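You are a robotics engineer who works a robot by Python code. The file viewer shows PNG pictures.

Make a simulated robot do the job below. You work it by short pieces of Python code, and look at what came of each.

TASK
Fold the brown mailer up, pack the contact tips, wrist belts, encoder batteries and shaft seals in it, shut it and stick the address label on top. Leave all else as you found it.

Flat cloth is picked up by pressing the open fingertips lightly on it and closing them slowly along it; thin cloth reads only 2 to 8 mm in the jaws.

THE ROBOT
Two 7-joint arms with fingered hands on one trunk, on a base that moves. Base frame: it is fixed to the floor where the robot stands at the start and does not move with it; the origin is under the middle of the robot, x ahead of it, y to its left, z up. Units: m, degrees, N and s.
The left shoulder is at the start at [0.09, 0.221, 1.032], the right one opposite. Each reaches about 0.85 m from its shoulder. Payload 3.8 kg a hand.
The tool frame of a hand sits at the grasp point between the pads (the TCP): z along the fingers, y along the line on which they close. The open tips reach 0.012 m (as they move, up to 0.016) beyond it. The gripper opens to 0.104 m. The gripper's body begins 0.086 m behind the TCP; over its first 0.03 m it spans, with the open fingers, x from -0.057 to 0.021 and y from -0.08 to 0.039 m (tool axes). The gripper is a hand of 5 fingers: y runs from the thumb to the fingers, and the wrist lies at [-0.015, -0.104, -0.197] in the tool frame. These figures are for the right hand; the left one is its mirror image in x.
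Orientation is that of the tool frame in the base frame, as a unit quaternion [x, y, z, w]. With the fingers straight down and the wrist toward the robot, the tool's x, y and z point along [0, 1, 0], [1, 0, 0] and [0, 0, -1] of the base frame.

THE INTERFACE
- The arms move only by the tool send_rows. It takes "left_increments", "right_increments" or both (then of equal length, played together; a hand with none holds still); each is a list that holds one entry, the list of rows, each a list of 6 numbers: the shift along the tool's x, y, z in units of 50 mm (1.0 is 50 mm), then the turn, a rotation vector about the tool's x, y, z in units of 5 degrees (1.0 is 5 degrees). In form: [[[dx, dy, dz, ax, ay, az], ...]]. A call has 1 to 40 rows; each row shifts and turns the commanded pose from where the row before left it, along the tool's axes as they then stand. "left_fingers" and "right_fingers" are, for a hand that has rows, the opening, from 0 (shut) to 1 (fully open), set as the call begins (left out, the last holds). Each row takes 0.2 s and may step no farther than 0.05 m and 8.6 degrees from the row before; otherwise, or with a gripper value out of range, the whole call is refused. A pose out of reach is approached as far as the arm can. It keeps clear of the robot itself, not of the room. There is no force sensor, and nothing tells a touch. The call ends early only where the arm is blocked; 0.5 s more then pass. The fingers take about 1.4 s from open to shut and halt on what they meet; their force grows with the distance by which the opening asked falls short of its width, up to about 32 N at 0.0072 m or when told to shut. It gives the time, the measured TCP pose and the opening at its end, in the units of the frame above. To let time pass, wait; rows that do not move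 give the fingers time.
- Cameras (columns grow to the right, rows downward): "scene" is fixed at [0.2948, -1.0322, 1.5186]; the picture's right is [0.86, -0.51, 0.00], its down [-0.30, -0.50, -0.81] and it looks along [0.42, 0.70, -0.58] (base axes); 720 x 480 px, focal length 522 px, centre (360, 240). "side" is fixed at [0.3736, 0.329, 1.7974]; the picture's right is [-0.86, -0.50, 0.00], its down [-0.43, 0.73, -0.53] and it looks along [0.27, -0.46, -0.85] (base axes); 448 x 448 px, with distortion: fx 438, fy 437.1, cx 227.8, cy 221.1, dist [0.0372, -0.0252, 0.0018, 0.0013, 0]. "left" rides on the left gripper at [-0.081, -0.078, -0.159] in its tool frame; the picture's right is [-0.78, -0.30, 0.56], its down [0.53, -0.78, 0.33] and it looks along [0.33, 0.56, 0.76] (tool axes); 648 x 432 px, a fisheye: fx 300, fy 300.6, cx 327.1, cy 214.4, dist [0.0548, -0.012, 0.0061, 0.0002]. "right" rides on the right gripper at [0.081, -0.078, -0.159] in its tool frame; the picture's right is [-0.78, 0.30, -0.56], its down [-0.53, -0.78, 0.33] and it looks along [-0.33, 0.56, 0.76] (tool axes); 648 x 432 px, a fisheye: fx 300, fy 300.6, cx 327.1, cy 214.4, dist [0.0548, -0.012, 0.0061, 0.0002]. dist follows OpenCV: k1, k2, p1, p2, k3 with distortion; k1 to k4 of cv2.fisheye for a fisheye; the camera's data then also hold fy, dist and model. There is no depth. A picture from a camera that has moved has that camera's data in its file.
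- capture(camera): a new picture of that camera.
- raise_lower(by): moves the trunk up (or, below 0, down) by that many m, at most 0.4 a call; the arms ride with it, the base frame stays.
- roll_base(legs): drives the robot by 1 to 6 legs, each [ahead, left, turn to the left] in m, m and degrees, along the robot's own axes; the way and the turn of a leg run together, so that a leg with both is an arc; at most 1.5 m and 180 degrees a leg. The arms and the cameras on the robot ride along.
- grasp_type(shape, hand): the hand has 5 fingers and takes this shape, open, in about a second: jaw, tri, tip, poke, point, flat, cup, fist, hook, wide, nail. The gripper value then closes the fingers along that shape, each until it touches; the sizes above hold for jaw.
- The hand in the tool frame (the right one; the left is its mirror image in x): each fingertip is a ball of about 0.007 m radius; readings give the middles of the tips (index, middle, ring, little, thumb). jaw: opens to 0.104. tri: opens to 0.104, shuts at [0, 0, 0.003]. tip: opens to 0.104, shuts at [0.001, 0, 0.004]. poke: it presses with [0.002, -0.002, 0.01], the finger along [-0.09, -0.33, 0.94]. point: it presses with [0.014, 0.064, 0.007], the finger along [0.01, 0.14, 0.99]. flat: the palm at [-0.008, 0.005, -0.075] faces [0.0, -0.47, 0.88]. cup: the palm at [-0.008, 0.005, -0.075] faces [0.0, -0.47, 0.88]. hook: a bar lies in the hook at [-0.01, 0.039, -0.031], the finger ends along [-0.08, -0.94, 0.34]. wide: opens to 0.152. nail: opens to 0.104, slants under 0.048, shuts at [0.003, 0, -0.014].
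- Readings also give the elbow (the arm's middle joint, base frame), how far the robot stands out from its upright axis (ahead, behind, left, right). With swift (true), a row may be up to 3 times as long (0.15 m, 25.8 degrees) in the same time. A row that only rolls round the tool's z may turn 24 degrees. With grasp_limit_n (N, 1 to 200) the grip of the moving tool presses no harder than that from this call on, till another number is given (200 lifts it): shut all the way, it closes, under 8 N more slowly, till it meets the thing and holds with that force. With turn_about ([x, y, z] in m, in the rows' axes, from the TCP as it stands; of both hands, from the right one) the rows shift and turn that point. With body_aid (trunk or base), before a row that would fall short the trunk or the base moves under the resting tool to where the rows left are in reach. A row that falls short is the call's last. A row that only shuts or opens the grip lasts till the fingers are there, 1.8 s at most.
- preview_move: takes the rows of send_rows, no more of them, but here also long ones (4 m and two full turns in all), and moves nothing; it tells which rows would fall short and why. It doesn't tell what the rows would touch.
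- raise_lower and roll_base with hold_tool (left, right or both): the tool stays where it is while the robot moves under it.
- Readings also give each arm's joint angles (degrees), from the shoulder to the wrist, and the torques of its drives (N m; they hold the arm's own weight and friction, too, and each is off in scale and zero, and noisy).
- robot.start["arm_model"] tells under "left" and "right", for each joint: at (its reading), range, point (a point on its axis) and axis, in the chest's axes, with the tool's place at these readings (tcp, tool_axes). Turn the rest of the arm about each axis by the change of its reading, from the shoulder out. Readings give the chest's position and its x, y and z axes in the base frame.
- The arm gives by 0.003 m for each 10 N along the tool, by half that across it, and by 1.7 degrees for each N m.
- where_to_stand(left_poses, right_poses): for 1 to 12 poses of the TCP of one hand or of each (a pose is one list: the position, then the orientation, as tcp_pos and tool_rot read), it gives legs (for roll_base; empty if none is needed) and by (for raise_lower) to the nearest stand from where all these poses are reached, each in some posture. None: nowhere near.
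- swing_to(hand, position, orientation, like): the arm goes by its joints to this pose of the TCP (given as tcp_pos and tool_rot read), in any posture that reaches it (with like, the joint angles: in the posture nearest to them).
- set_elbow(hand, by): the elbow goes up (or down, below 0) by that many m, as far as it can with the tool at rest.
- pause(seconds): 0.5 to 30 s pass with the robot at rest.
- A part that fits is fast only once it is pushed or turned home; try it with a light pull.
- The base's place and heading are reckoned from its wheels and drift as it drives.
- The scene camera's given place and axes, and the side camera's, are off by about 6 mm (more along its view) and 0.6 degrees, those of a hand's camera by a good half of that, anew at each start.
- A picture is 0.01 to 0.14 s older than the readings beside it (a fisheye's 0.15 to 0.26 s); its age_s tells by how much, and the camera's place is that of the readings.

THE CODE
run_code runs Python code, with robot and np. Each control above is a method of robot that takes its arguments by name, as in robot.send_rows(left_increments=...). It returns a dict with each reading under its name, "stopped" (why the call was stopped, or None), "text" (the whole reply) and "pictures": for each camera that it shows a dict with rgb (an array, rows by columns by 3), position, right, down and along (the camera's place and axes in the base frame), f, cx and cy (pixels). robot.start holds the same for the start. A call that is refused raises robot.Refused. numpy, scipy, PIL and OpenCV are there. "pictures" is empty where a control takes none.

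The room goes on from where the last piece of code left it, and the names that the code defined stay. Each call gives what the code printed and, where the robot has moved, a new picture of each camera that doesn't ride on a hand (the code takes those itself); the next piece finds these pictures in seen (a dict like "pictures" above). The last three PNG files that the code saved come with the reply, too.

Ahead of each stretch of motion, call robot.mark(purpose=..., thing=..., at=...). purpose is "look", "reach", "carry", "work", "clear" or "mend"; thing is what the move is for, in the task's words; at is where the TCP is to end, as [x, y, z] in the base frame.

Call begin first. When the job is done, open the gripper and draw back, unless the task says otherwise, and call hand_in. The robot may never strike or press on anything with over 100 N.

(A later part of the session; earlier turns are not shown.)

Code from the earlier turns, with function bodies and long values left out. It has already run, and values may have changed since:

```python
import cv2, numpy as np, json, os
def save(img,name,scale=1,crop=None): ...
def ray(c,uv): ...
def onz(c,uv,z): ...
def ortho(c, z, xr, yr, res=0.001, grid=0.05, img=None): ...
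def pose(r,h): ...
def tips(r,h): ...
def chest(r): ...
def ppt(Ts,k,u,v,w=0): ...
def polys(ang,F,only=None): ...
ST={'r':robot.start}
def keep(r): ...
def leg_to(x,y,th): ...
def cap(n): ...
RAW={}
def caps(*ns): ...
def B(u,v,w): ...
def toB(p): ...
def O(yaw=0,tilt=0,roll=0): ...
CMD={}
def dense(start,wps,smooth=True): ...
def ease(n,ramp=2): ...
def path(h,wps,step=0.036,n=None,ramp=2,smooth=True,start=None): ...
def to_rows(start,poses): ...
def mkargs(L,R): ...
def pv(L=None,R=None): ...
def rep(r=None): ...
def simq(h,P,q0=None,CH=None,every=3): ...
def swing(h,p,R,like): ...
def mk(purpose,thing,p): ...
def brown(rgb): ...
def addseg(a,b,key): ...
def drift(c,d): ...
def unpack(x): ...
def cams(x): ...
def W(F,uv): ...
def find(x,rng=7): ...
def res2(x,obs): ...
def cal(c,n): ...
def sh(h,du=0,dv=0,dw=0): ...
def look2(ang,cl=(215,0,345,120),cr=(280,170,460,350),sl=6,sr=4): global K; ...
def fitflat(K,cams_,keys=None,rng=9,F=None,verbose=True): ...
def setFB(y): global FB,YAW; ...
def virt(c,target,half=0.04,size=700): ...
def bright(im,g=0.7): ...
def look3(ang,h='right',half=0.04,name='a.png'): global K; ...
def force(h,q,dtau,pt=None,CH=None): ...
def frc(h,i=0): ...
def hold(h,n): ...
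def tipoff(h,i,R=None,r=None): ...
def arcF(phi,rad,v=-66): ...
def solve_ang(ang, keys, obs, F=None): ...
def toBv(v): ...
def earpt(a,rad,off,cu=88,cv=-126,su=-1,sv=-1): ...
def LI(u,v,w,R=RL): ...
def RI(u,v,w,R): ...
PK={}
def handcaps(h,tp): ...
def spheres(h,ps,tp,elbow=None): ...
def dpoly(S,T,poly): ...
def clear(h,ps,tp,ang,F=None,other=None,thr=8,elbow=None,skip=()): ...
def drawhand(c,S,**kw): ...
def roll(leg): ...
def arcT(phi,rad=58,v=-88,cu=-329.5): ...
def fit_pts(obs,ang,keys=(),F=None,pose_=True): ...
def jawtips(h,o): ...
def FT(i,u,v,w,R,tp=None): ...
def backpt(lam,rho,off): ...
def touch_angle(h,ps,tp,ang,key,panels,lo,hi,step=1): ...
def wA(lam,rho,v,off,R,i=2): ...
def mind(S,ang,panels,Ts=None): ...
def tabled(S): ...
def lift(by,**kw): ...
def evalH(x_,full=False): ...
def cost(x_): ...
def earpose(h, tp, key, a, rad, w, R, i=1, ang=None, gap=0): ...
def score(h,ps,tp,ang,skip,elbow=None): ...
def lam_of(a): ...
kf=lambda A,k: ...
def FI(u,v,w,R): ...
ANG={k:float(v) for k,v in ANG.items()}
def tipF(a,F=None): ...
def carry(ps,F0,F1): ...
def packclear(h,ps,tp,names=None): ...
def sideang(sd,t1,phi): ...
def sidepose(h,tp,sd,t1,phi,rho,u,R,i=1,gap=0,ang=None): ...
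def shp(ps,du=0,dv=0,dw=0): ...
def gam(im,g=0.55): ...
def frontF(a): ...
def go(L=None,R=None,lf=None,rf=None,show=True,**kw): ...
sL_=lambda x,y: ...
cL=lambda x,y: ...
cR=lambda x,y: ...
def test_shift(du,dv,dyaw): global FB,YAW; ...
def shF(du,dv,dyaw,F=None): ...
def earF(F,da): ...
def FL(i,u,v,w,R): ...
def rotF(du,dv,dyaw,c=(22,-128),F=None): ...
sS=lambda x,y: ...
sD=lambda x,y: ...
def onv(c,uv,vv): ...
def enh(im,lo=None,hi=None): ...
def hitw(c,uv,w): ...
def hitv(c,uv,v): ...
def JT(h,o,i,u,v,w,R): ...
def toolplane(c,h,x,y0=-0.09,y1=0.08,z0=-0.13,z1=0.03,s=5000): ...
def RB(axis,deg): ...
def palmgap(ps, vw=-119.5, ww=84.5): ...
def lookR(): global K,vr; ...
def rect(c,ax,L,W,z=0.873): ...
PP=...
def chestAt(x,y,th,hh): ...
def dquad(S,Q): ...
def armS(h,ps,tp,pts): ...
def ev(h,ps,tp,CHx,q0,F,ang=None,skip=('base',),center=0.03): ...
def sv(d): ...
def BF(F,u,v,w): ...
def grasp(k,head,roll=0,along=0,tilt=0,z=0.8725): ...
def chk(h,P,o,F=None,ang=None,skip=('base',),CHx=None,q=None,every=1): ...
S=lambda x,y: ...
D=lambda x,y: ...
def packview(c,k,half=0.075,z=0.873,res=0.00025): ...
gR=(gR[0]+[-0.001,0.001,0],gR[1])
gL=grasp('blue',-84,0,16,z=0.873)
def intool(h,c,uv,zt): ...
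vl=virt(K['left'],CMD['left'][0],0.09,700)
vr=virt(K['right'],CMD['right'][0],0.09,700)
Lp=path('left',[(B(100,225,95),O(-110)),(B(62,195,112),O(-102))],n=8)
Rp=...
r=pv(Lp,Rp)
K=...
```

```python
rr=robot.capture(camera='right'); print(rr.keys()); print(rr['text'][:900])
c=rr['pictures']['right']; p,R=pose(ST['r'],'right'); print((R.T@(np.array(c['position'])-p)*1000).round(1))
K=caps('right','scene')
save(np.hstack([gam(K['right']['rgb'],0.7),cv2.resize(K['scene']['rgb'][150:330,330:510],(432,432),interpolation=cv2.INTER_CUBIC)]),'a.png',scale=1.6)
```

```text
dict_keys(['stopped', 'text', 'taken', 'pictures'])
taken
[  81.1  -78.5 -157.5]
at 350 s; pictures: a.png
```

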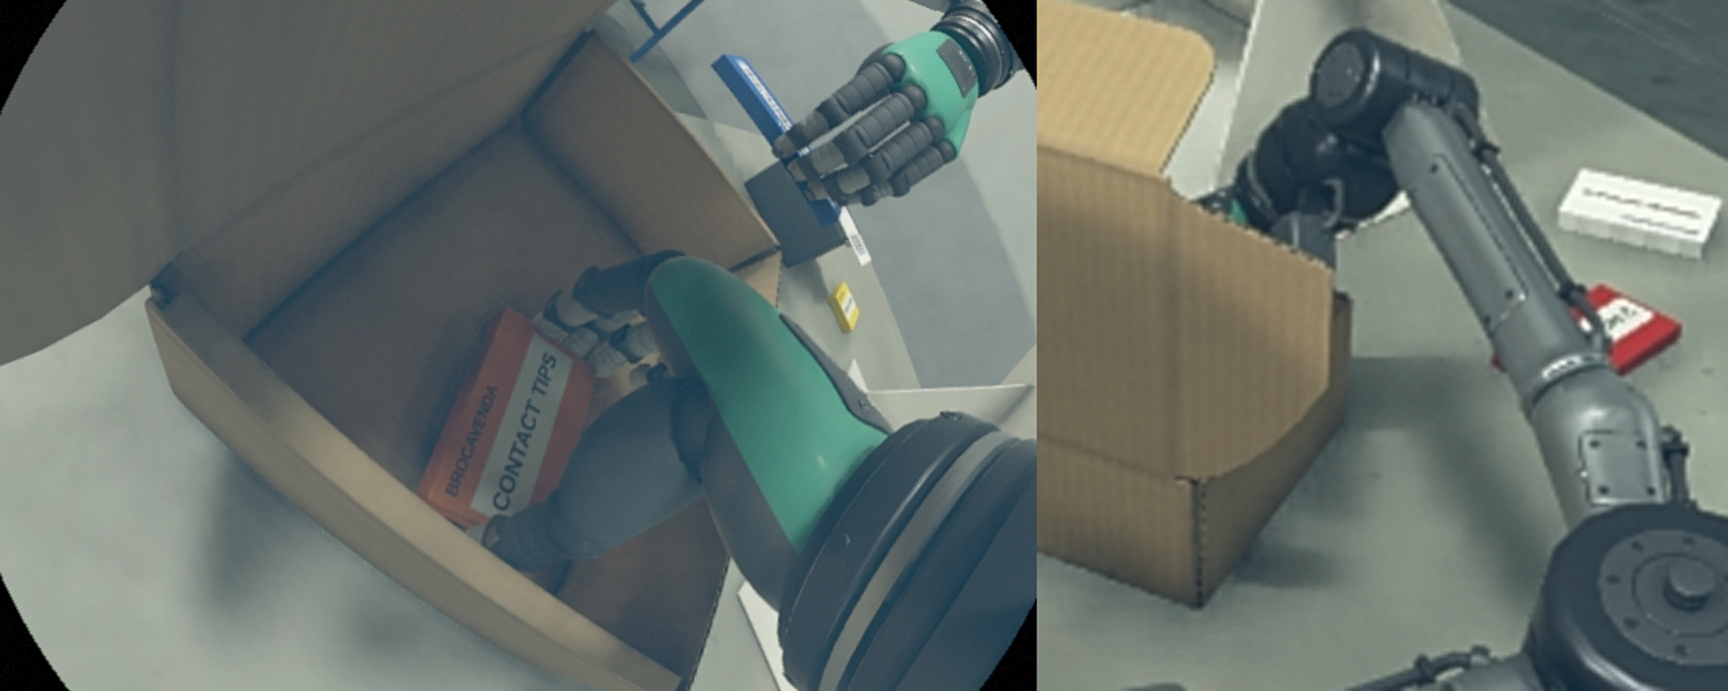

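```python
gG=grasp('green',41.4,z=0.874)
Rp=[(B(25,-46,12.5),O(101))]*2+path('right',[(B(25,-46,70),O(101)),(B(30,-52,112),O(101)),(B(90,-140,118),O(88)),(B(185,-290,100),O(40)),(gG[0]+[-0.006,0,0.05],gG[1])],step=0.038,ramp=2,start=(B(25,-46,12.5),O(101)))
Lp=[CMD['left']]*8+path('left',[(B(30,120,112),O(-100)),(B(16,62,104),O(-100)),(B(14,56,70),O(-100)),(B(14,56,13.5),O(-100))],step=0.03,ramp=3)
print(len(Rp),len(Lp))
CH=chest(ST['r'])
chk('right',Rp,1.0); chk('left',Lp[8:],0.52)
for i in range(max(len(Rp),len(Lp))):
    s=clear('left',Lp[min(i,len(Lp)-1)],jawtips('left',0.52),ANG,other=(Rp[min(i,len(Rp)-1)],jawtips('right',1)),thr=-100)
    if 'HAND' in s: print(i,s)
r=pv(Lp,Rp)
```

```text
21 19
0 [ 25. -46.  12.] e0 q[107, 45, -80, 93, 121, -79, -57] mar36(j6) cl7 iR:thb elz1.02
1 [ 25. -46.  12.] e0 q[107, 45, -80, 93, 121, -79, -57] mar36(j6) cl7 iR:thb elz1.02
2 [ 25. -46.  25.] e0 q[109, 45, -79, 92, 121, -80, -56] mar35(j6) cl7 iR:thb elz1.02
3 [ 25. -46.  49.] e0 q[111, 44, -78, 91, 123, -82, -55] mar32(j6) cl7 iR:thb elz1.03
4 [ 26. -47.  88.] e0 q[114, 42, -77, 88, 125, -86, -53] mar29(j6) cl7 iR:thb elz1.05
5 [ 32. -55. 113.] e0 q[117, 42, -76, 84, 125, -89, -53] mar26(j6) cl22 rR:thb elz1.06
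6 [ 51. -82. 116.] e0 q[117, 43, -76, 81, 125, -89, -53] mar25(j6) cl26 rR:thb elz1.06
7 [  76. -119.  118.] e0 q[118, 43, -77, 74, 123, -91, -55] mar23(j6) cl25 front:midD elz1.06
8 [  95. -148.  118.] e0 q[118, 44, -77, 69, 122, -92, -56] mar23(j6) cl26 front:idxD elz1.06
9 [ 111. -173.  117.] e0 q[118, 45, -78, 66, 120, -90, -54] mar25(j6) cl34 front:idxD elz1.06
10 [ 125. -195.  115.] e0 q[119, 46, -79, 63, 118, -88, -51] mar27(j6) cl49 front:idxD elz1.06
11 [ 139. -217.  113.] e0 q[119, 46, -79, 61, 116, -86, -48] mar29(j6) cl73 front:idxD elz1.06
12 [ 152. -238.  110.] e0 q[119, 47, -80, 59, 114, -83, -45] mar31(j6) cl99 front:idxD elz1.06
13 [ 164. -258.  106.] e0 q[120, 47, -81, 57, 112, -81, -41] mar34(j6) cl126 wR:fore elz1.06
14 [ 177. -278.  102.] e0 q[120, 47, -82, 54, 110, -79, -38] mar36(j6) cl127 wR:fore elz1.06
15 [ 191. -299.   98.] e0 q[120, 46, -84, 51, 108, -76, -34] mar38(j6) cl124 wR:fore elz1.06
16 [ 204. -318.   91.] e0 q[120, 45, -85, 47, 105, -74, -31] mar41(j6) cl120 wR:fore elz1.06
17 [ 218. -337.   83.] e0 q[120, 43, -86, 42, 103, -71, -27] mar40(j4) cl114 wR:fore elz1.06
18 [ 231. -356.   73.] e0 q[119, 41, -87, 37, 101, -69, -24] mar34(j4) cl104 wR:fore elz1.06
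19 [ 240. -368.   66.] e0 q[119, 38, -88, 32, 100, -67, -22] mar29(j4) cl94 wR:fore elz1.06
20 [ 245. -374.   62.] e0 q[118, 37, -88, 29, 100, -66, -21] mar26(j4) cl87 wR:fore elz1.06
0 [ 59. 188. 112.] e0 q[101, 39, -51, 81, 111, -101, -50] mar13(j6) cl25 sL:midD elz1.00
1 [ 52. 175. 112.] e0 q[101, 39, -52, 83, 111, -100, -48] mar15(j6) cl17 rL:midD elz1.00
2 [ 43. 155. 112.] e0 q[100, 38, -52, 86, 110, -98, -44] mar16(j6) cl14 rL:midD elz1.00
3 [ 33. 128. 112.] e0 q[101, 36, -53, 89, 109, -96, -40] mar19(j6) cl26 iL:idxD elz1.00
4 [ 24.  98. 111.] e0 q[101, 33, -54, 90, 108, -93, -36] mar21(j6) cl14 rL:thb elz1.00
5 [ 17.  67. 107.] e0 q[101, 30, -55, 90, 106, -91, -34] mar23(j6) cl18 iL:thb elz1.00
6 [15. 58. 89.] e0 q[100, 29, -57, 92, 105, -89, -33] mar25(j6) cl19 iL:thb elz0.99
7 [14. 56. 57.] e0 q[96, 31, -58, 94, 103, -86, -35] mar28(j6) cl20 iL:thb elz0.97
8 [14. 56. 35.] e0 q[94, 31, -59, 95, 102, -85, -36] mar30(j6) cl15 iL:thbB elz0.96
9 [14. 56. 21.] e0 q[92, 32, -59, 96, 101, -83, -36] mar31(j6) cl13 iL:thbB elz0.96
10 [14. 56. 14.] e0 q[92, 32, -60, 96, 100, -83, -37] mar32(j6) cl13 iL:thbB elz0.95
every row is in reach
at 350 s; pictures: scene, side
```

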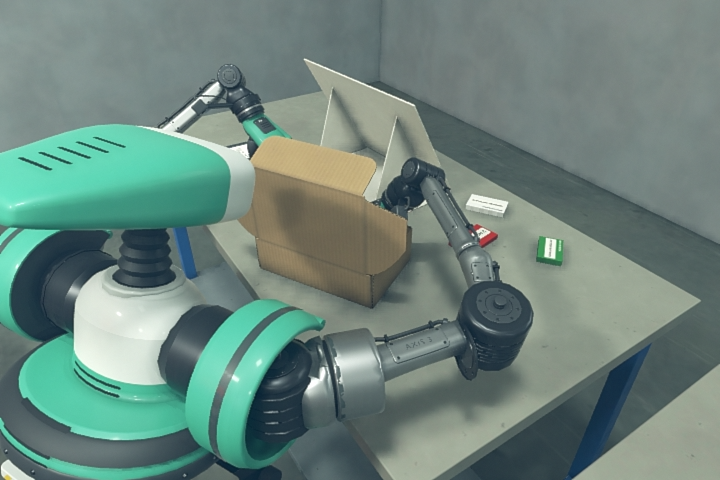

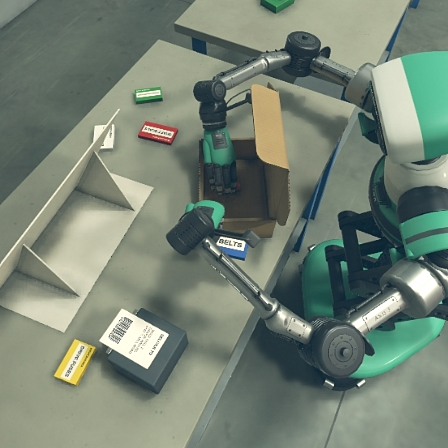

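```python
s0=(B(25,-45,12.5),O(101))
Rp=[s0]*2+path('right',[(B(25,-43,70),O(101)),(B(30,-50,112),O(101)),(B(90,-140,118),O(88)),(B(185,-290,100),O(40)),(gG[0]+[-0.006,0,0.05],gG[1])],step=0.038,ramp=2,start=s0)
mk('carry','wrist belts',Lp[-1][0]); go(Lp,Rp,rf=1.0)
K=caps('left','right')
save(np.hstack([enh(virt(K['left'],B(10,20,10),0.15,700)['rgb'],10,160),cv2.resize(packview(K['right'],'green',0.06,z=0.875,res=0.0002),(700,700))]),'a.png')
save(np.hstack([packview(K['right'],'white',0.06,z=0.88,res=0.0002),packview(K['right'],'red',0.06,z=0.875,res=0.0002)]),'b.png')
print([toB(t) for t in tips(ST['r'],'left')])
```

```text
["left joints allow a turn about the tool's z of: [130.0, -230.0]", "right joints allow a turn about the tool's z of: [70.0, 0.0]"]
left tcpB [14.4 54.4 15. ] err [ 0.4 -1.6  1.5] rot [-0.2  0.4  0.1] gap 0.0495 idx [ 3.6 26.6 11.3] thb [20.8 92.3 11.6]
    q [90.9, 31.6, -58.6, 95.7, 100.1, -83.6, -36.5] tau [16.51, 0.23, 5.9, 0.78, 0.22, 0.56, -0.05] elb [-131.1  407.6   92.4] tips [[-5.8, 29.2, 3.9], [-0.2, -38.5, 3.2]]
right tcpB [ 244.7 -376.1   60.8] err [ 0.1 -2.3 -1.2] rot [ 0.2 -0.   0.1] gap 0.0978 idx [ 299.8 -361.4   57.5] thb [ 186.8 -386.5   58.7]
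    q [117.2, 35.8, -84.5, 26.8, 97.3, -67.3, -22.3] tau [17.71, -0.49, 4.7, 2.01, 0.36, 0.87, 0.16] elb [-164.9 -317.4  194. ] tips [[5.6, 56.7, 3.4], [-1.0, -58.9, 2.0]]
[array([ 3.6, 26.6, 11.3]), array([19.6, 22.5, 11.3]), array([35.6, 17.6, 14.7]), array([51.2, 22.7, 27.4]), array([20.8, 92.3, 11.6])]
at 356 s; pictures: scene, side, a.png, b.png
```

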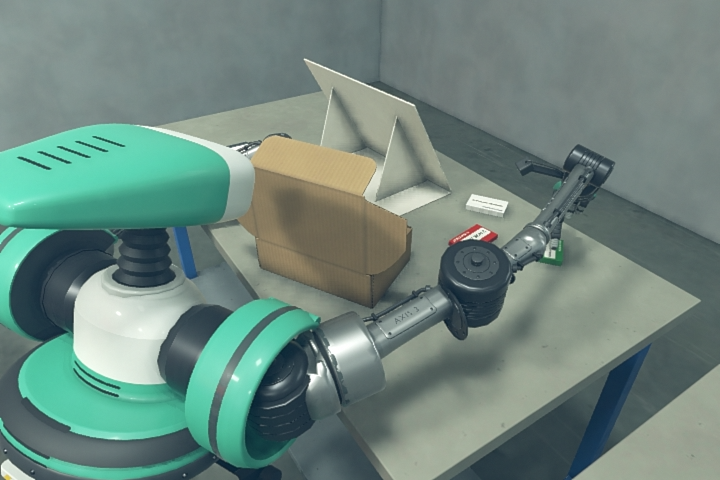

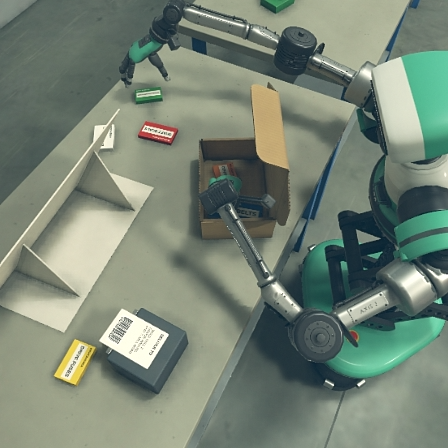

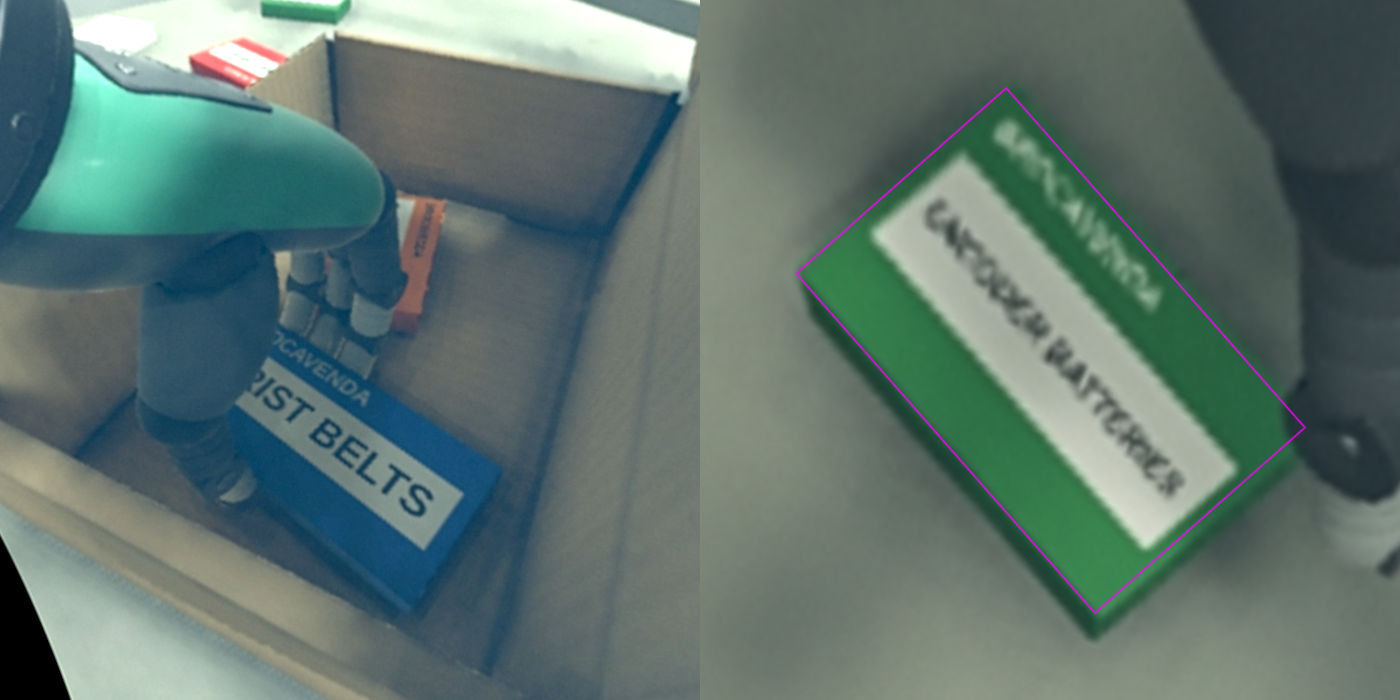

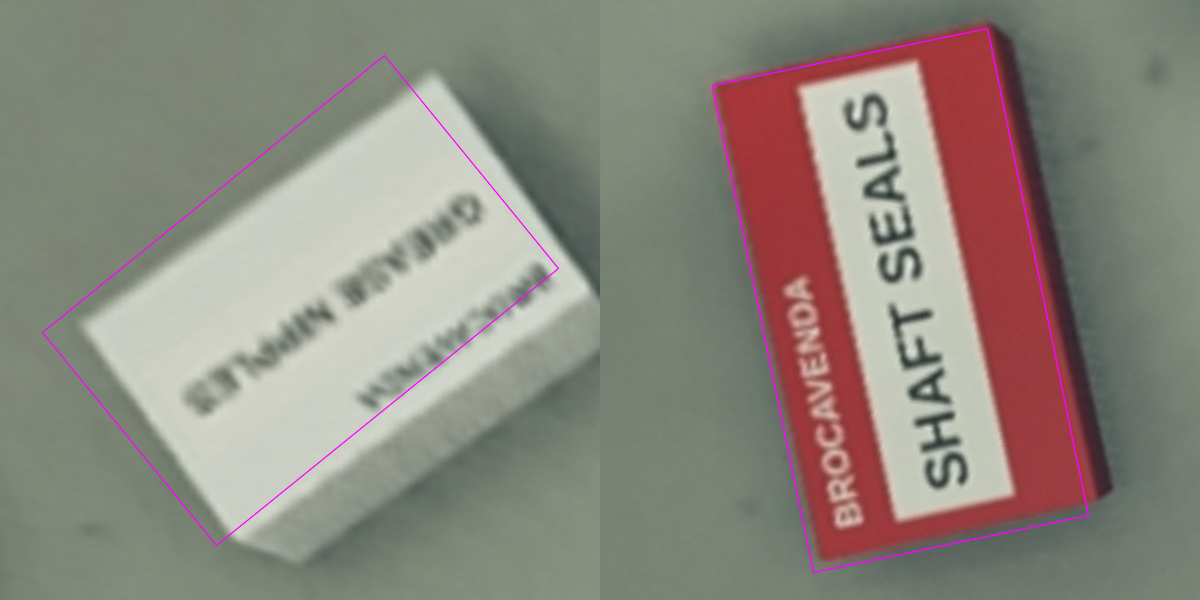

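```python
PP['red']=((0.9835,-0.3475),11.7,99.5,56); PK['red']=rect(*PP['red'])
gG=grasp('green',41.4,z=0.8745); gG=(gG[0]+[-0.001,0.002,0],gG[1])
Rp=path('right',[gG],n=6)
s0=(B(14,56,13),O(-100))
Lp=[s0]*2+path('left',[(B(14,56,70),O(-100)),(B(20,66,112),O(-100)),(B(22,150,122),O(-97,12)),(B(5,240,112),O(-85,30))],step=0.038,start=s0)
chk('left',Lp,0.66,every=2); r=pv(Lp,Rp)
if 'every' in r['text']:
    mk('reach','encoder batteries',gG[0]); go(Lp,Rp,lf=0.66)
    K=caps('left','right')
    save(np.hstack([enh(virt(K['left'],B(0,0,10),0.15,700)['rgb'],10,160),enh(virt(K['right'],gG[0],0.09,700)['rgb'],10,200)]),'a.png')
    print(tips(ST['r'],'right'))
```

```text
0 [14. 56. 13.] e0 q[91, 32, -59, 96, 100, -83, -37] mar31(j6) cl10 iL:thbB elz0.95
2 [14. 56. 26.] e0 q[92, 31, -58, 96, 100, -84, -36] mar30(j6) cl10 iL:thbB elz0.96
4 [15. 58. 90.] e0 q[99, 29, -55, 91, 104, -90, -33] mar24(j6) cl12 iL:thb elz0.99
6 [ 24. 110. 120.] e0 q[97, 36, -49, 92, 111, -91, -37] mar24(j6) cl26 rL:thb elz0.98
8 [ 18. 183. 121.] e0 q[85, 52, -39, 98, 120, -85, -42] mar29(j6) cl38 rL:midD elz0.96
10 [  8. 231. 114.] e0 q[70, 65, -29, 104, 131, -76, -49] mar33(j5) cl69 sL:idxD elz0.95
11 [  5. 240. 112.] e0 q[66, 68, -26, 105, 134, -73, -51] mar30(j5) cl76 sL:idxD elz0.95
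every row is in reach
["left joints allow a turn about the tool's z of: [130.0, -210.0]", "right joints allow a turn about the tool's z of: [70.0, 0.0]"]
left tcpB [  4.6 240.3 114.3] err [-0.4  0.3  2.3] rot [-0.1  0.1  0.4] gap 0.0688 idx [  3.2 202.9 131.5] thb [  1.3 275.1  89.9]
    q [67.0, 69.3, -27.7, 105.2, 135.1, -72.4, -51.3] tau [11.01, 6.16, 4.82, 0.17, 0.71, 0.58, -0.08] elb [-273.4  548.1   96.4] tips [[-4.9, 40.7, 3.7], [0.0, -42.5, 3.6]]
right tcpB [ 250.7 -375.2   11.6] err [ 0.8 -0.5 -0.9] rot [0.1 0.2 0.2] gap 0.0978 idx [ 305.7 -360.4    8. ] thb [ 192.7 -385.8    9.8]
    q [113.6, 36.4, -89.1, 27.9, 102.3, -61.6, -23.1] tau [17.62, 0.11, 5.22, 1.32, 0.35, 0.84, 0.14] elb [-164.5 -314.8  176.2] tips [[5.6, 56.7, 3.4], [-1.0, -58.9, 2.0]]
[[ 1.1346 -0.4152  0.87  ]
 [ 1.1469 -0.4256  0.8697]
 [ 1.1587 -0.4377  0.8729]
 [ 1.1644 -0.4509  0.8905]
 [ 1.0525 -0.4968  0.8718]]
at 361 s; pictures: scene, side, a.png
```

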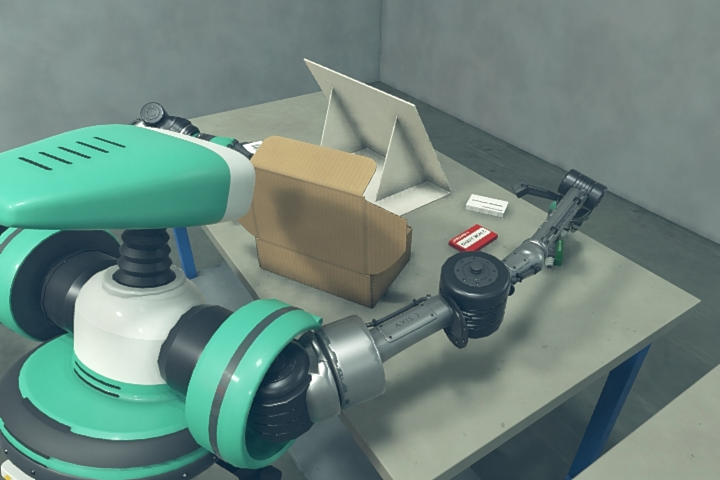

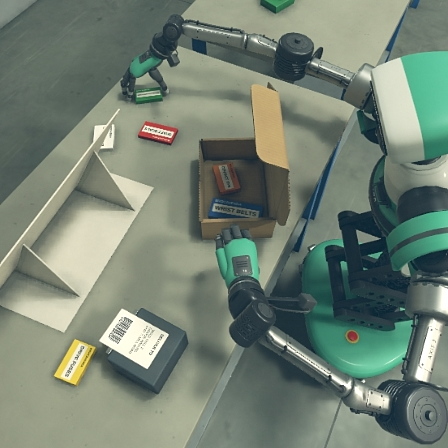

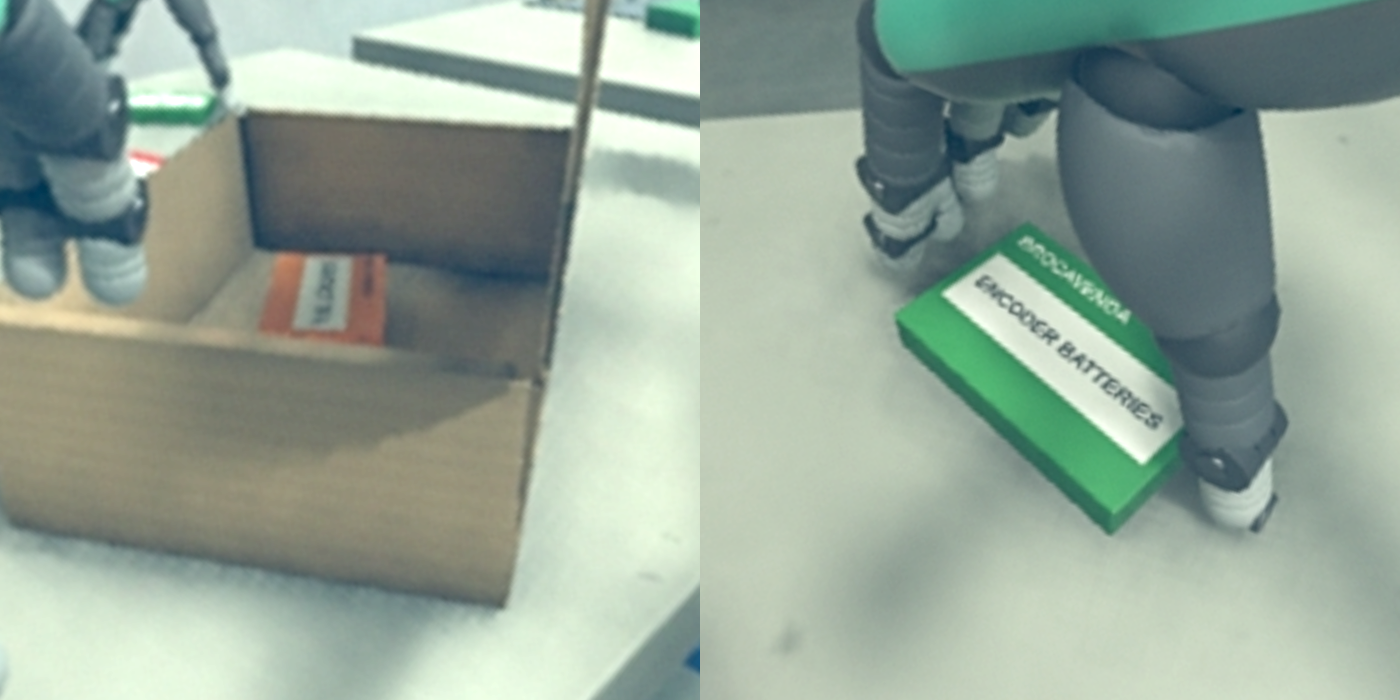

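```python
vg=virt(K['right'],gG[0],0.09,700)
def thick(c,bot,top,zb):
    p=onz(c,bot,zb); d=np.ravel(ray(c,top)); o=c['position']; t=np.linalg.norm((p-o)[:2])/np.linalg.norm(d[:2]); return round((o+t*d)[2]-zb,4)
print('green',thick(vg,(413,535),(413,509),0.86),thick(vg,(203,343),(196,320),0.86),'orange',thick(vr,(405,552),(405,530),0.8954),thick(vr,(175,330),(168,303),0.8954))
mk('reach','encoder batteries',gG[0]); go(None,[CMD['right']]*2,rf=0,grasp_limit_n=15)
K=caps('right','side')
save(np.hstack([enh(virt(K['right'],gG[0],0.09,700)['rgb'],10,200),cv2.resize(ortho(K['side'],0.877,(0.56,0.82),(-0.40,-0.14),res=0.0004,img=gam(K['side']['rgb'],0.6)),(700,700))]),'a.png')
```

```text
green 0.0147 0.0107 orange 0.013 0.012
["right joints allow a turn about the tool's z of: [70.0, 0.0]"]
left tcpB [  4.5 240.3 114.2] err [-0.5  0.3  2.2] rot [-0.1  0.2  0.4] gap 0.0688 idx [  3.2 202.9 131.4] thb [  1.1 275.1  89.8]
    q [67.1, 69.3, -27.8, 105.1, 135.0, -72.5, -51.2] tau [11.47, 6.16, 5.51, -0.64, 0.64, 0.57, -0.06] elb [-273.4  548.1   96.4] tips [[-4.9, 40.7, 3.7], [0.0, -42.5, 3.6]]
right tcpB [ 250.7 -375.4   11.6] err [ 0.7 -0.7 -0.9] rot [0.1 0.2 0.2] gap 0.0793 idx [ 295.1 -361.8    6.4] thb [ 207.1 -382.     8.4]
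    q [113.6, 36.4, -89.1, 27.9, 102.3, -61.6, -23.2] tau [17.6, -0.94, 5.32, 0.88, 0.46, 0.74, 0.1] elb [-167.7 -315.6  179.3] tips [[6.2, 46.1, 5.1], [0.6, -44.0, 3.4]]
at 363 s; pictures: scene, side, a.png
```

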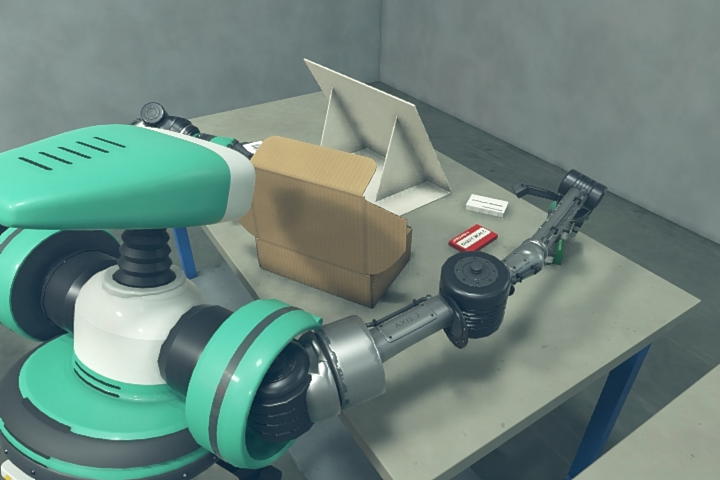

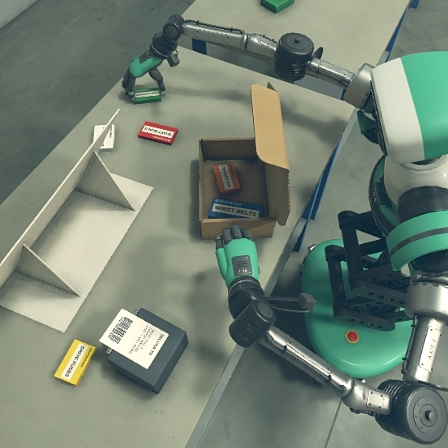

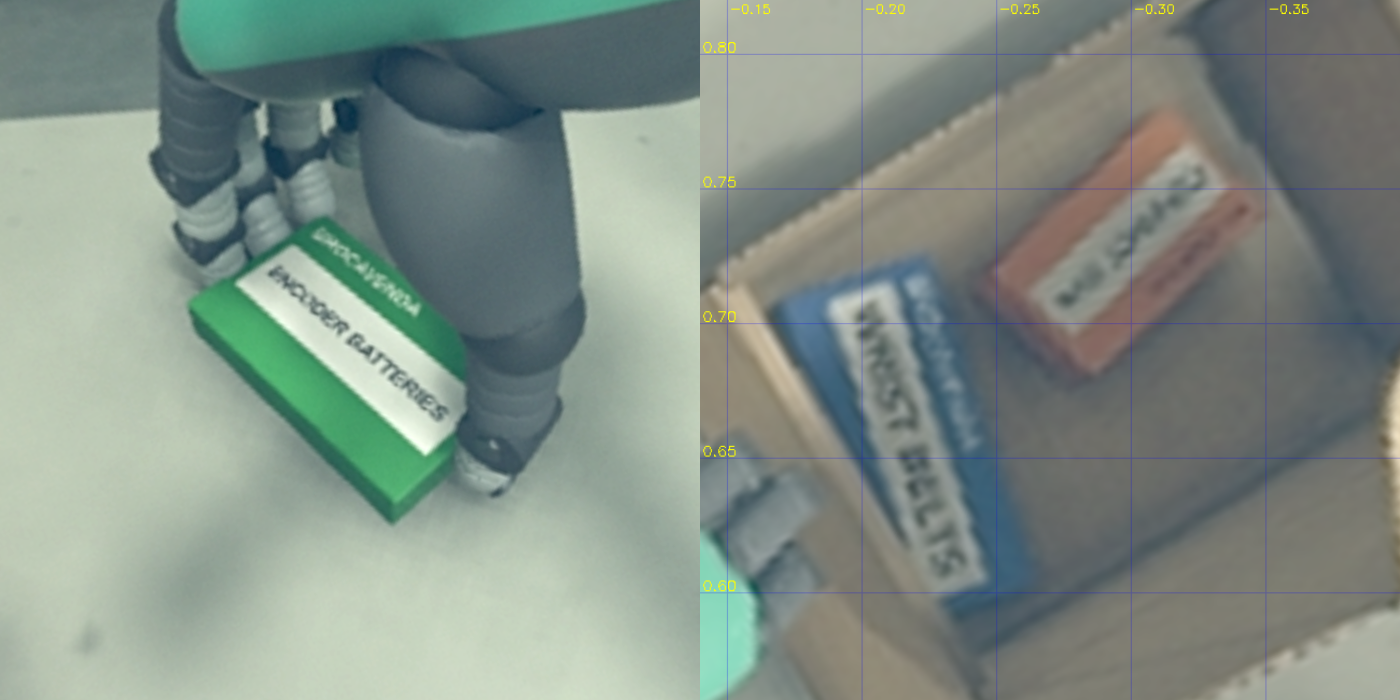

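```python
Rp=path('right',[(gG[0]+[-0.004,0,0.035],gG[1]),(B(180,-290,100),O(42)),(B(85,-140,116),O(90)),(B(30,-52,110),O(101)),(B(25,-45,72),O(101)),(B(25,-45,26.5),O(101))],step=0.036,ramp=3)
CH=chest(ST['r']); chk('right',Rp,0.76,every=3); r=pv(None,Rp)
if 'every' in r['text']:
    mk('carry','encoder batteries',Rp[-1][0]); go(None,Rp)
    K=caps('left','right')
    save(np.hstack([enh(virt(K['left'],B(10,-30,30),0.12,700)['rgb'],10,200),enh(virt(K['right'],CMD['right'][0],0.11,700)['rgb'],10,200)]),'a.png')
    p,R=pose(ST['r'],'right'); print((R.T@(RAW['right']['position']-p)*1000).round(1))
```

```text
0 [ 249. -374.   23.] e0 q[115, 37, -90, 30, 102, -62, -21] mar28(j4) cl90 wR:fore elz1.04
3 [ 232. -357.   72.] e0 q[119, 39, -87, 32, 104, -70, -30] mar30(j4) cl96 wR:fore elz1.06
6 [ 184. -295.   99.] e0 q[120, 47, -84, 52, 109, -77, -37] mar37(j6) cl128 wR:fore elz1.06
9 [ 144. -237.  109.] e0 q[120, 48, -81, 60, 116, -84, -47] mar30(j6) cl91 front:idxD elz1.06
12 [ 104. -171.  115.] e0 q[119, 45, -79, 67, 122, -91, -55] mar24(j6) cl24 front:idxD elz1.06
15 [ 48. -80. 114.] e0 q[117, 43, -77, 81, 125, -89, -54] mar25(j6) cl18 rR:thb elz1.06
18 [ 25. -45.  54.] e0 q[112, 44, -79, 91, 123, -82, -55] mar32(j6) cl20 iR:thb elz1.03
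20 [ 25. -45.  26.] e0 q[109, 45, -80, 92, 122, -80, -56] mar35(j6) cl19 iR:thbB elz1.02
every row is in reach
["right joints allow a turn about the tool's z of: [240.0, -110.0]"]
left tcpB [  4.9 240.2 114.5] err [-0.1  0.2  2.5] rot [-0.1  0.2  0.4] gap 0.0688 idx [  3.6 202.8 131.7] thb [  1.5 275.   90.1]
    q [67.3, 69.2, -27.8, 105.1, 135.0, -72.6, -51.1] tau [11.32, 6.49, 4.93, -0.47, 0.57, 0.6, -0.07] elb [-273.9  550.    91.3] tips [[-4.9, 40.7, 3.7], [0.0, -42.5, 3.6]]
right tcpB [ 24.8 -47.1  30. ] err [-0.2 -2.1  3.5] rot [ 0.5  0.  -0. ] gap 0.0781 idx [ 9.9 -3.  25.3] thb [ 33.  -90.7  26.3]
    q [108.2, 45.0, -78.1, 91.9, 121.5, -80.6, -55.7] tau [14.0, 0.64, 9.71, 0.98, 0.86, 0.48, 0.08] elb [-189.6 -352.4  156.3] tips [[6.2, 46.1, 5.1], [0.3, -44.4, 3.3]]
[  81.1  -78.1 -158. ]
at 368 s; pictures: scene, side, a.png
```

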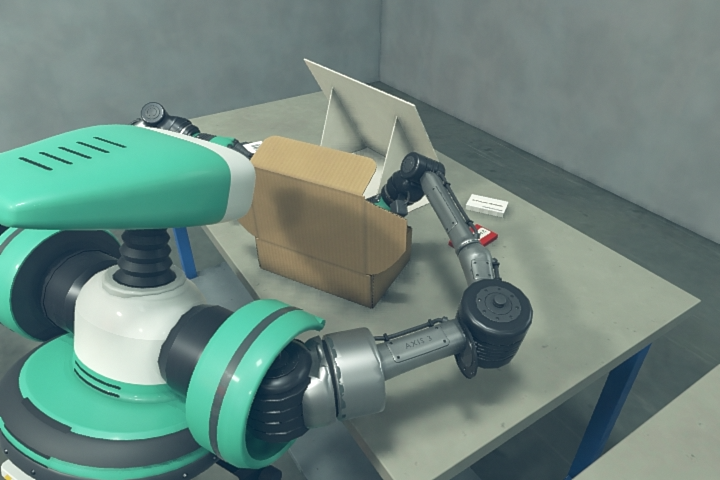

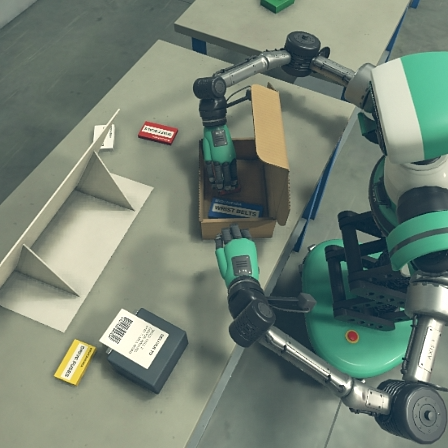

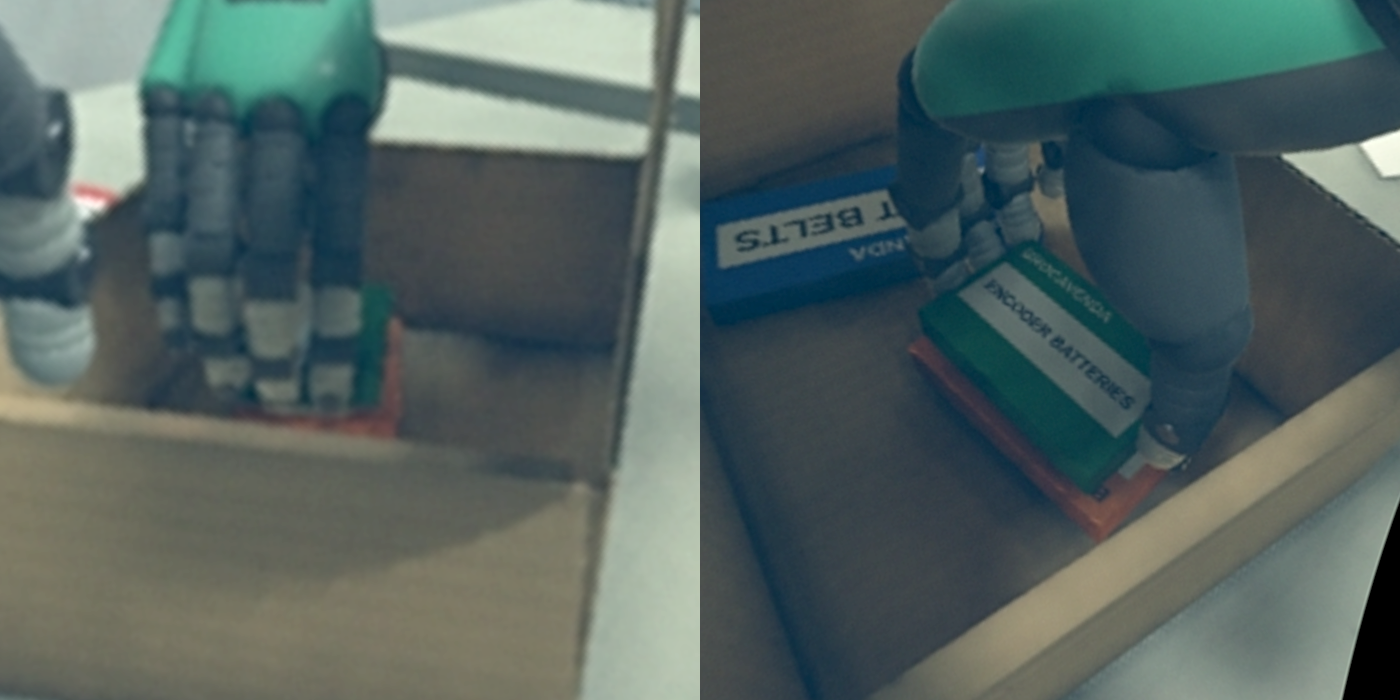

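```python
gD=grasp('red',96,-5,-3,z=0.874); gD=(gD[0]+[-0.001,0.002,0],gD[1])
s0=(B(25,-45,25.5),O(101))
Rp=[s0]*2+path('right',[(B(25,-45,74),O(101)),(B(32,-52,112),O(101)),(B(110,-125,118),O(86,0,-3)),(gD[0]+[-0.012,0,0.065],gD[1]),(gD[0]+[-0.001,0,0.028],gD[1]),gD],step=0.036,ramp=3,start=s0)
chk('right',Rp,0.9,every=2); r=pv(None,Rp)
if 'every' in r['text']:
    mk('reach','shaft seals',gD[0]); go(None,Rp,rf=0.9)
    K=caps('left','right')
    save(np.hstack([enh(virt(K['left'],B(10,-30,30),0.12,700)['rgb'],10,200),enh(virt(K['right'],CMD['right'][0],0.09,700)['rgb'],10,200)]),'a.png')
    print(tips(ST['r'],'right'))
```

```text
0 [ 25. -45.  25.] e0 q[108, 45, -79, 92, 121, -80, -55] mar34(j6) cl13 iR:thb elz1.02
2 [ 25. -45.  35.] e0 q[109, 44, -78, 92, 121, -81, -55] mar33(j6) cl13 iR:thb elz1.02
4 [ 25. -45.  80.] e0 q[113, 43, -76, 89, 124, -85, -53] mar29(j6) cl13 iR:thb elz1.04
6 [ 52. -71. 116.] e0 q[117, 42, -75, 81, 123, -88, -52] mar26(j6) cl22 rR:thb elz1.06
8 [ 112. -127.  118.] e0 q[118, 41, -76, 68, 120, -88, -56] mar26(j6) cl29 front:idxD elz1.06
10 [ 168. -182.  103.] e0 q[118, 38, -78, 53, 115, -86, -58] mar29(j6) cl78 wR:fore elz1.06
12 [ 205. -216.   67.] e0 q[115, 36, -80, 44, 112, -80, -58] mar35(j6) cl70 wR:fore elz1.05
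14 [ 211. -219.   21.] e0 q[111, 36, -80, 45, 113, -76, -61] mar38(j6) cl73 wR:fore elz1.03
15 [ 211. -219.   12.] e0 q[110, 36, -80, 45, 113, -75, -61] mar39(j6) cl74 wR:fore elz1.03
every row is in reach
["right joints allow a turn about the tool's z of: [160.0, -10.0]"]
left tcpB [  4.7 240.2 114.6] err [-0.3  0.2  2.6] rot [-0.1  0.2  0.4] gap 0.0688 idx [  3.4 202.9 131.8] thb [  1.3 275.   90.2]
    q [66.5, 69.1, -28.2, 104.9, 134.8, -72.4, -51.8] tau [11.28, 5.88, 5.56, -0.1, 0.61, 0.58, -0.12] elb [-273.1  544.9   97.5] tips [[-4.9, 40.7, 3.7], [0.0, -42.5, 3.6]]
right tcpB [ 211.4 -220.3   13.7] err [ 0.1 -0.9  1.7] rot [0.5 0.3 0.2] gap 0.0952 idx [ 229.4 -170.2    8.2] thb [ 187.7 -269.6   10.6]
    q [107.7, 34.9, -76.3, 42.5, 110.2, -76.9, -62.3] tau [17.15, 0.86, 7.01, 2.3, 0.72, 0.59, 0.13] elb [-160.6 -313.3  163.3] tips [[6.2, 52.8, 5.3], [-0.1, -54.8, 2.8]]
[[ 0.9687 -0.2949  0.8702]
 [ 0.9854 -0.2923  0.8731]
 [ 1.0011 -0.2901  0.8785]
 [ 1.0159 -0.2892  0.8958]
 [ 0.9863 -0.4012  0.8726]]
at 372 s; pictures: scene, side, a.png
```

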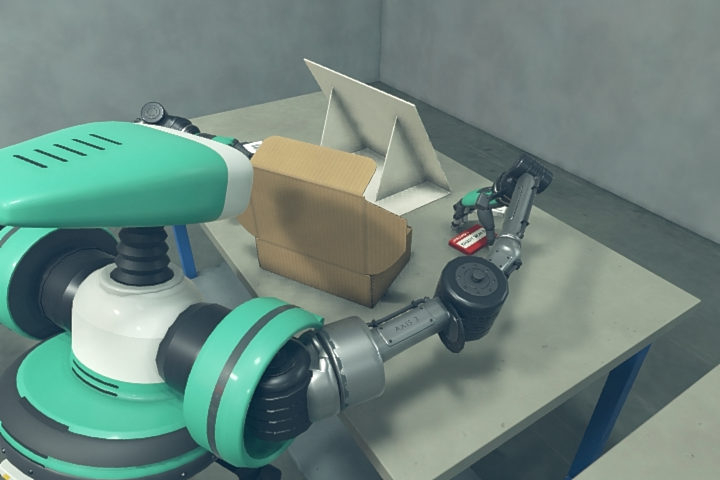

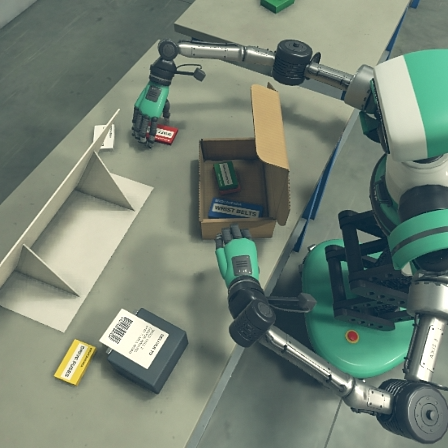

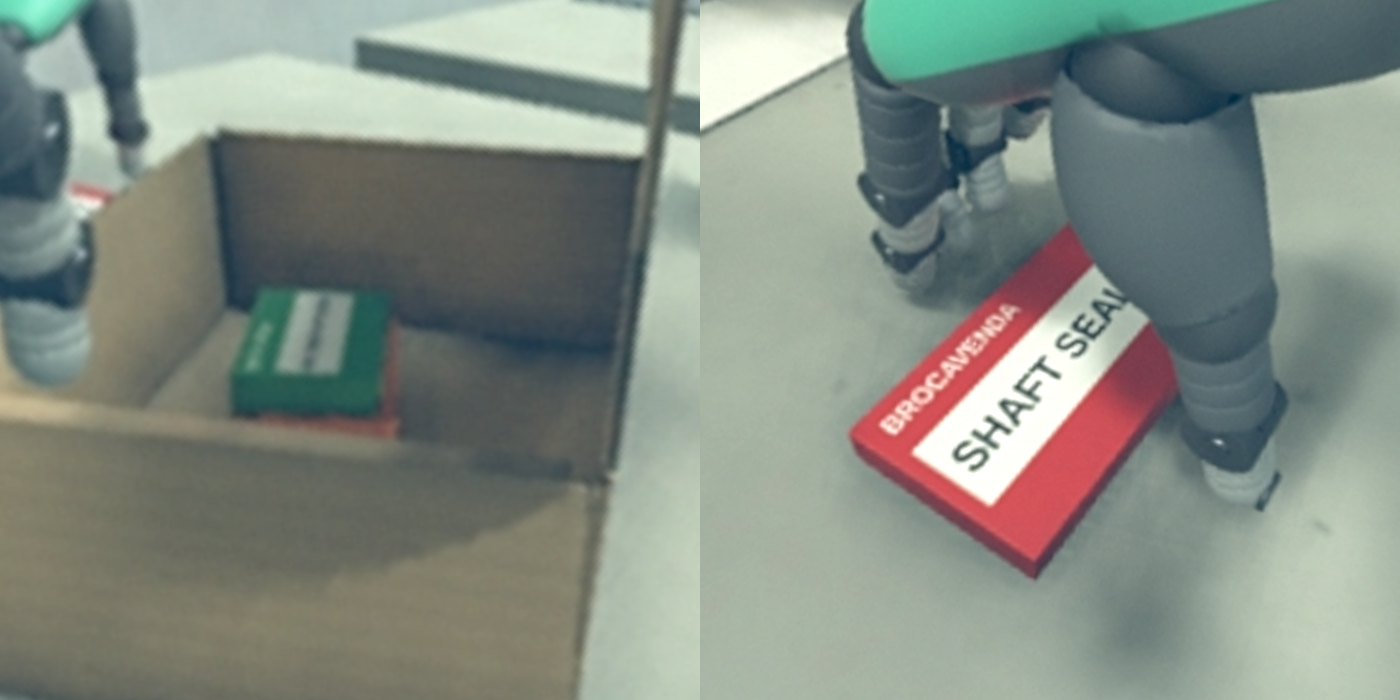

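```python
vg=virt(K['right'],CMD['right'][0],0.09,700); print('red',thick(vg,(335,580),(333,560),0.86),thick(vg,(158,455),(150,435),0.86))
g2=(gD[0]+[0,0,-0.0025],gD[1])
mk('reach','shaft seals',g2[0]); go(None,[g2]*5,rf=0,grasp_limit_n=15)
print(tips(ST['r'],'right'))
K=caps('right')
save(enh(virt(K['right'],g2[0],0.09,700)['rgb'],10,200),'a.png')
```

```text
red 0.0108 0.0093
["right joints allow a turn about the tool's z of: [160.0, -10.0]"]
left tcpB [  4.8 240.3 114.5] err [-0.2  0.3  2.5] rot [-0.1  0.2  0.4] gap 0.0688 idx [  3.5 202.9 131.7] thb [  1.4 275.1  90.1]
    q [67.5, 69.2, -27.7, 105.1, 135.0, -72.7, -50.9] tau [11.43, 5.91, 5.4, -0.47, 0.68, 0.67, 0.06] elb [-271.5  547.8   92.3] tips [[-4.9, 40.7, 3.7], [0.0, -42.5, 3.6]]
right tcpB [ 211.9 -220.9   10.5] err [ 0.5 -1.5  1. ] rot [0.5 0.3 0.2] gap 0.0622 idx [ 224.7 -183.5    6.1] thb [ 194.9 -256.5    7.3]
    q [110.7, 36.1, -82.0, 43.9, 114.8, -75.4, -62.1] tau [17.24, -0.19, 6.96, 1.5, 0.72, 0.48, 0.12] elb [-161.5 -315.6  163.4] tips [[5.2, 39.2, 4.2], [-0.1, -39.5, 3.0]]
[[ 0.9717 -0.3086  0.8681]
 [ 0.9879 -0.3107  0.869 ]
 [ 1.0029 -0.3092  0.8742]
 [ 1.0182 -0.3082  0.8862]
 [ 0.9854 -0.3863  0.8693]]
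at 374 s; pictures: scene, side, a.png
```

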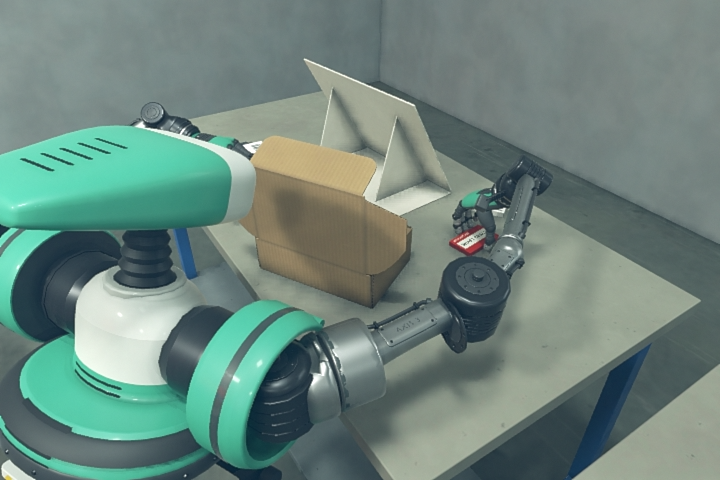

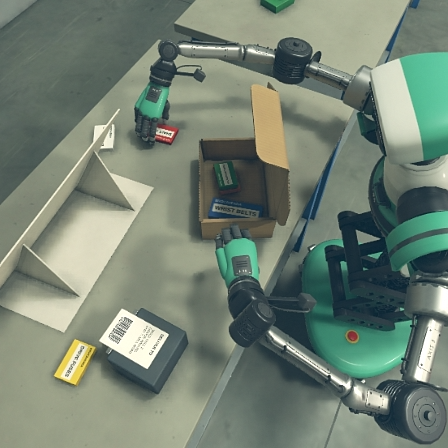

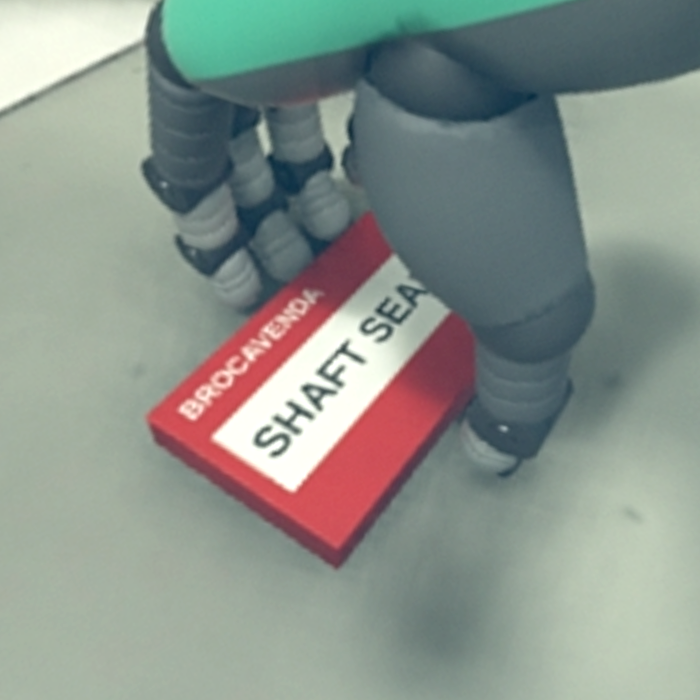

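```python
Rp=[(g2[0]+[0,0,z],g2[1]) for z in(0.0003,0.0006,0.001)]+path('right',[(g2[0]+[-0.003,0,0.035],g2[1])],n=4,start=(g2[0]+[0,0,0.001],g2[1]))
mk('carry','shaft seals',Rp[-1][0]); go(None,Rp)
K=caps('right','left'); vr=virt(K['right'],CMD['right'][0],0.09,700)
save(np.hstack([enh(vr['rgb'],10,200),enh(virt(K['left'],CMD['right'][0],0.09,700)['rgb'],10,200)]),'a.png')
```

```text
["right joints allow a turn about the tool's z of: [160.0, -10.0]"]
left tcpB [  4.9 240.3 114.4] err [-0.1  0.3  2.4] rot [-0.1  0.2  0.4] gap 0.0688 idx [  3.6 203.  131.6] thb [  1.5 275.2  90. ]
    q [67.5, 69.2, -27.7, 105.1, 135.0, -72.7, -50.9] tau [11.27, 5.49, 5.48, 0.07, 0.64, 0.61, -0.02] elb [-271.5  547.8   92.3] tips [[-4.9, 40.7, 3.7], [0.0, -42.5, 3.6]]
right tcpB [ 209.9 -219.4   45.6] err [ 1.1 -1.6  1.1] rot [0.5 0.2 0.2] gap 0.0502 idx [ 217.9 -190.6   42.1] thb [ 193.4 -252.2   42.1]
    q [113.7, 35.3, -80.8, 43.0, 113.8, -78.7, -60.4] tau [17.78, 0.49, 7.17, 1.8, 0.69, 0.45, 0.16] elb [-162.1 -311.   178.6] tips [[5.8, 29.4, 3.2], [0.8, -36.7, 3.2]]
at 375 s; pictures: scene, side, a.png
```

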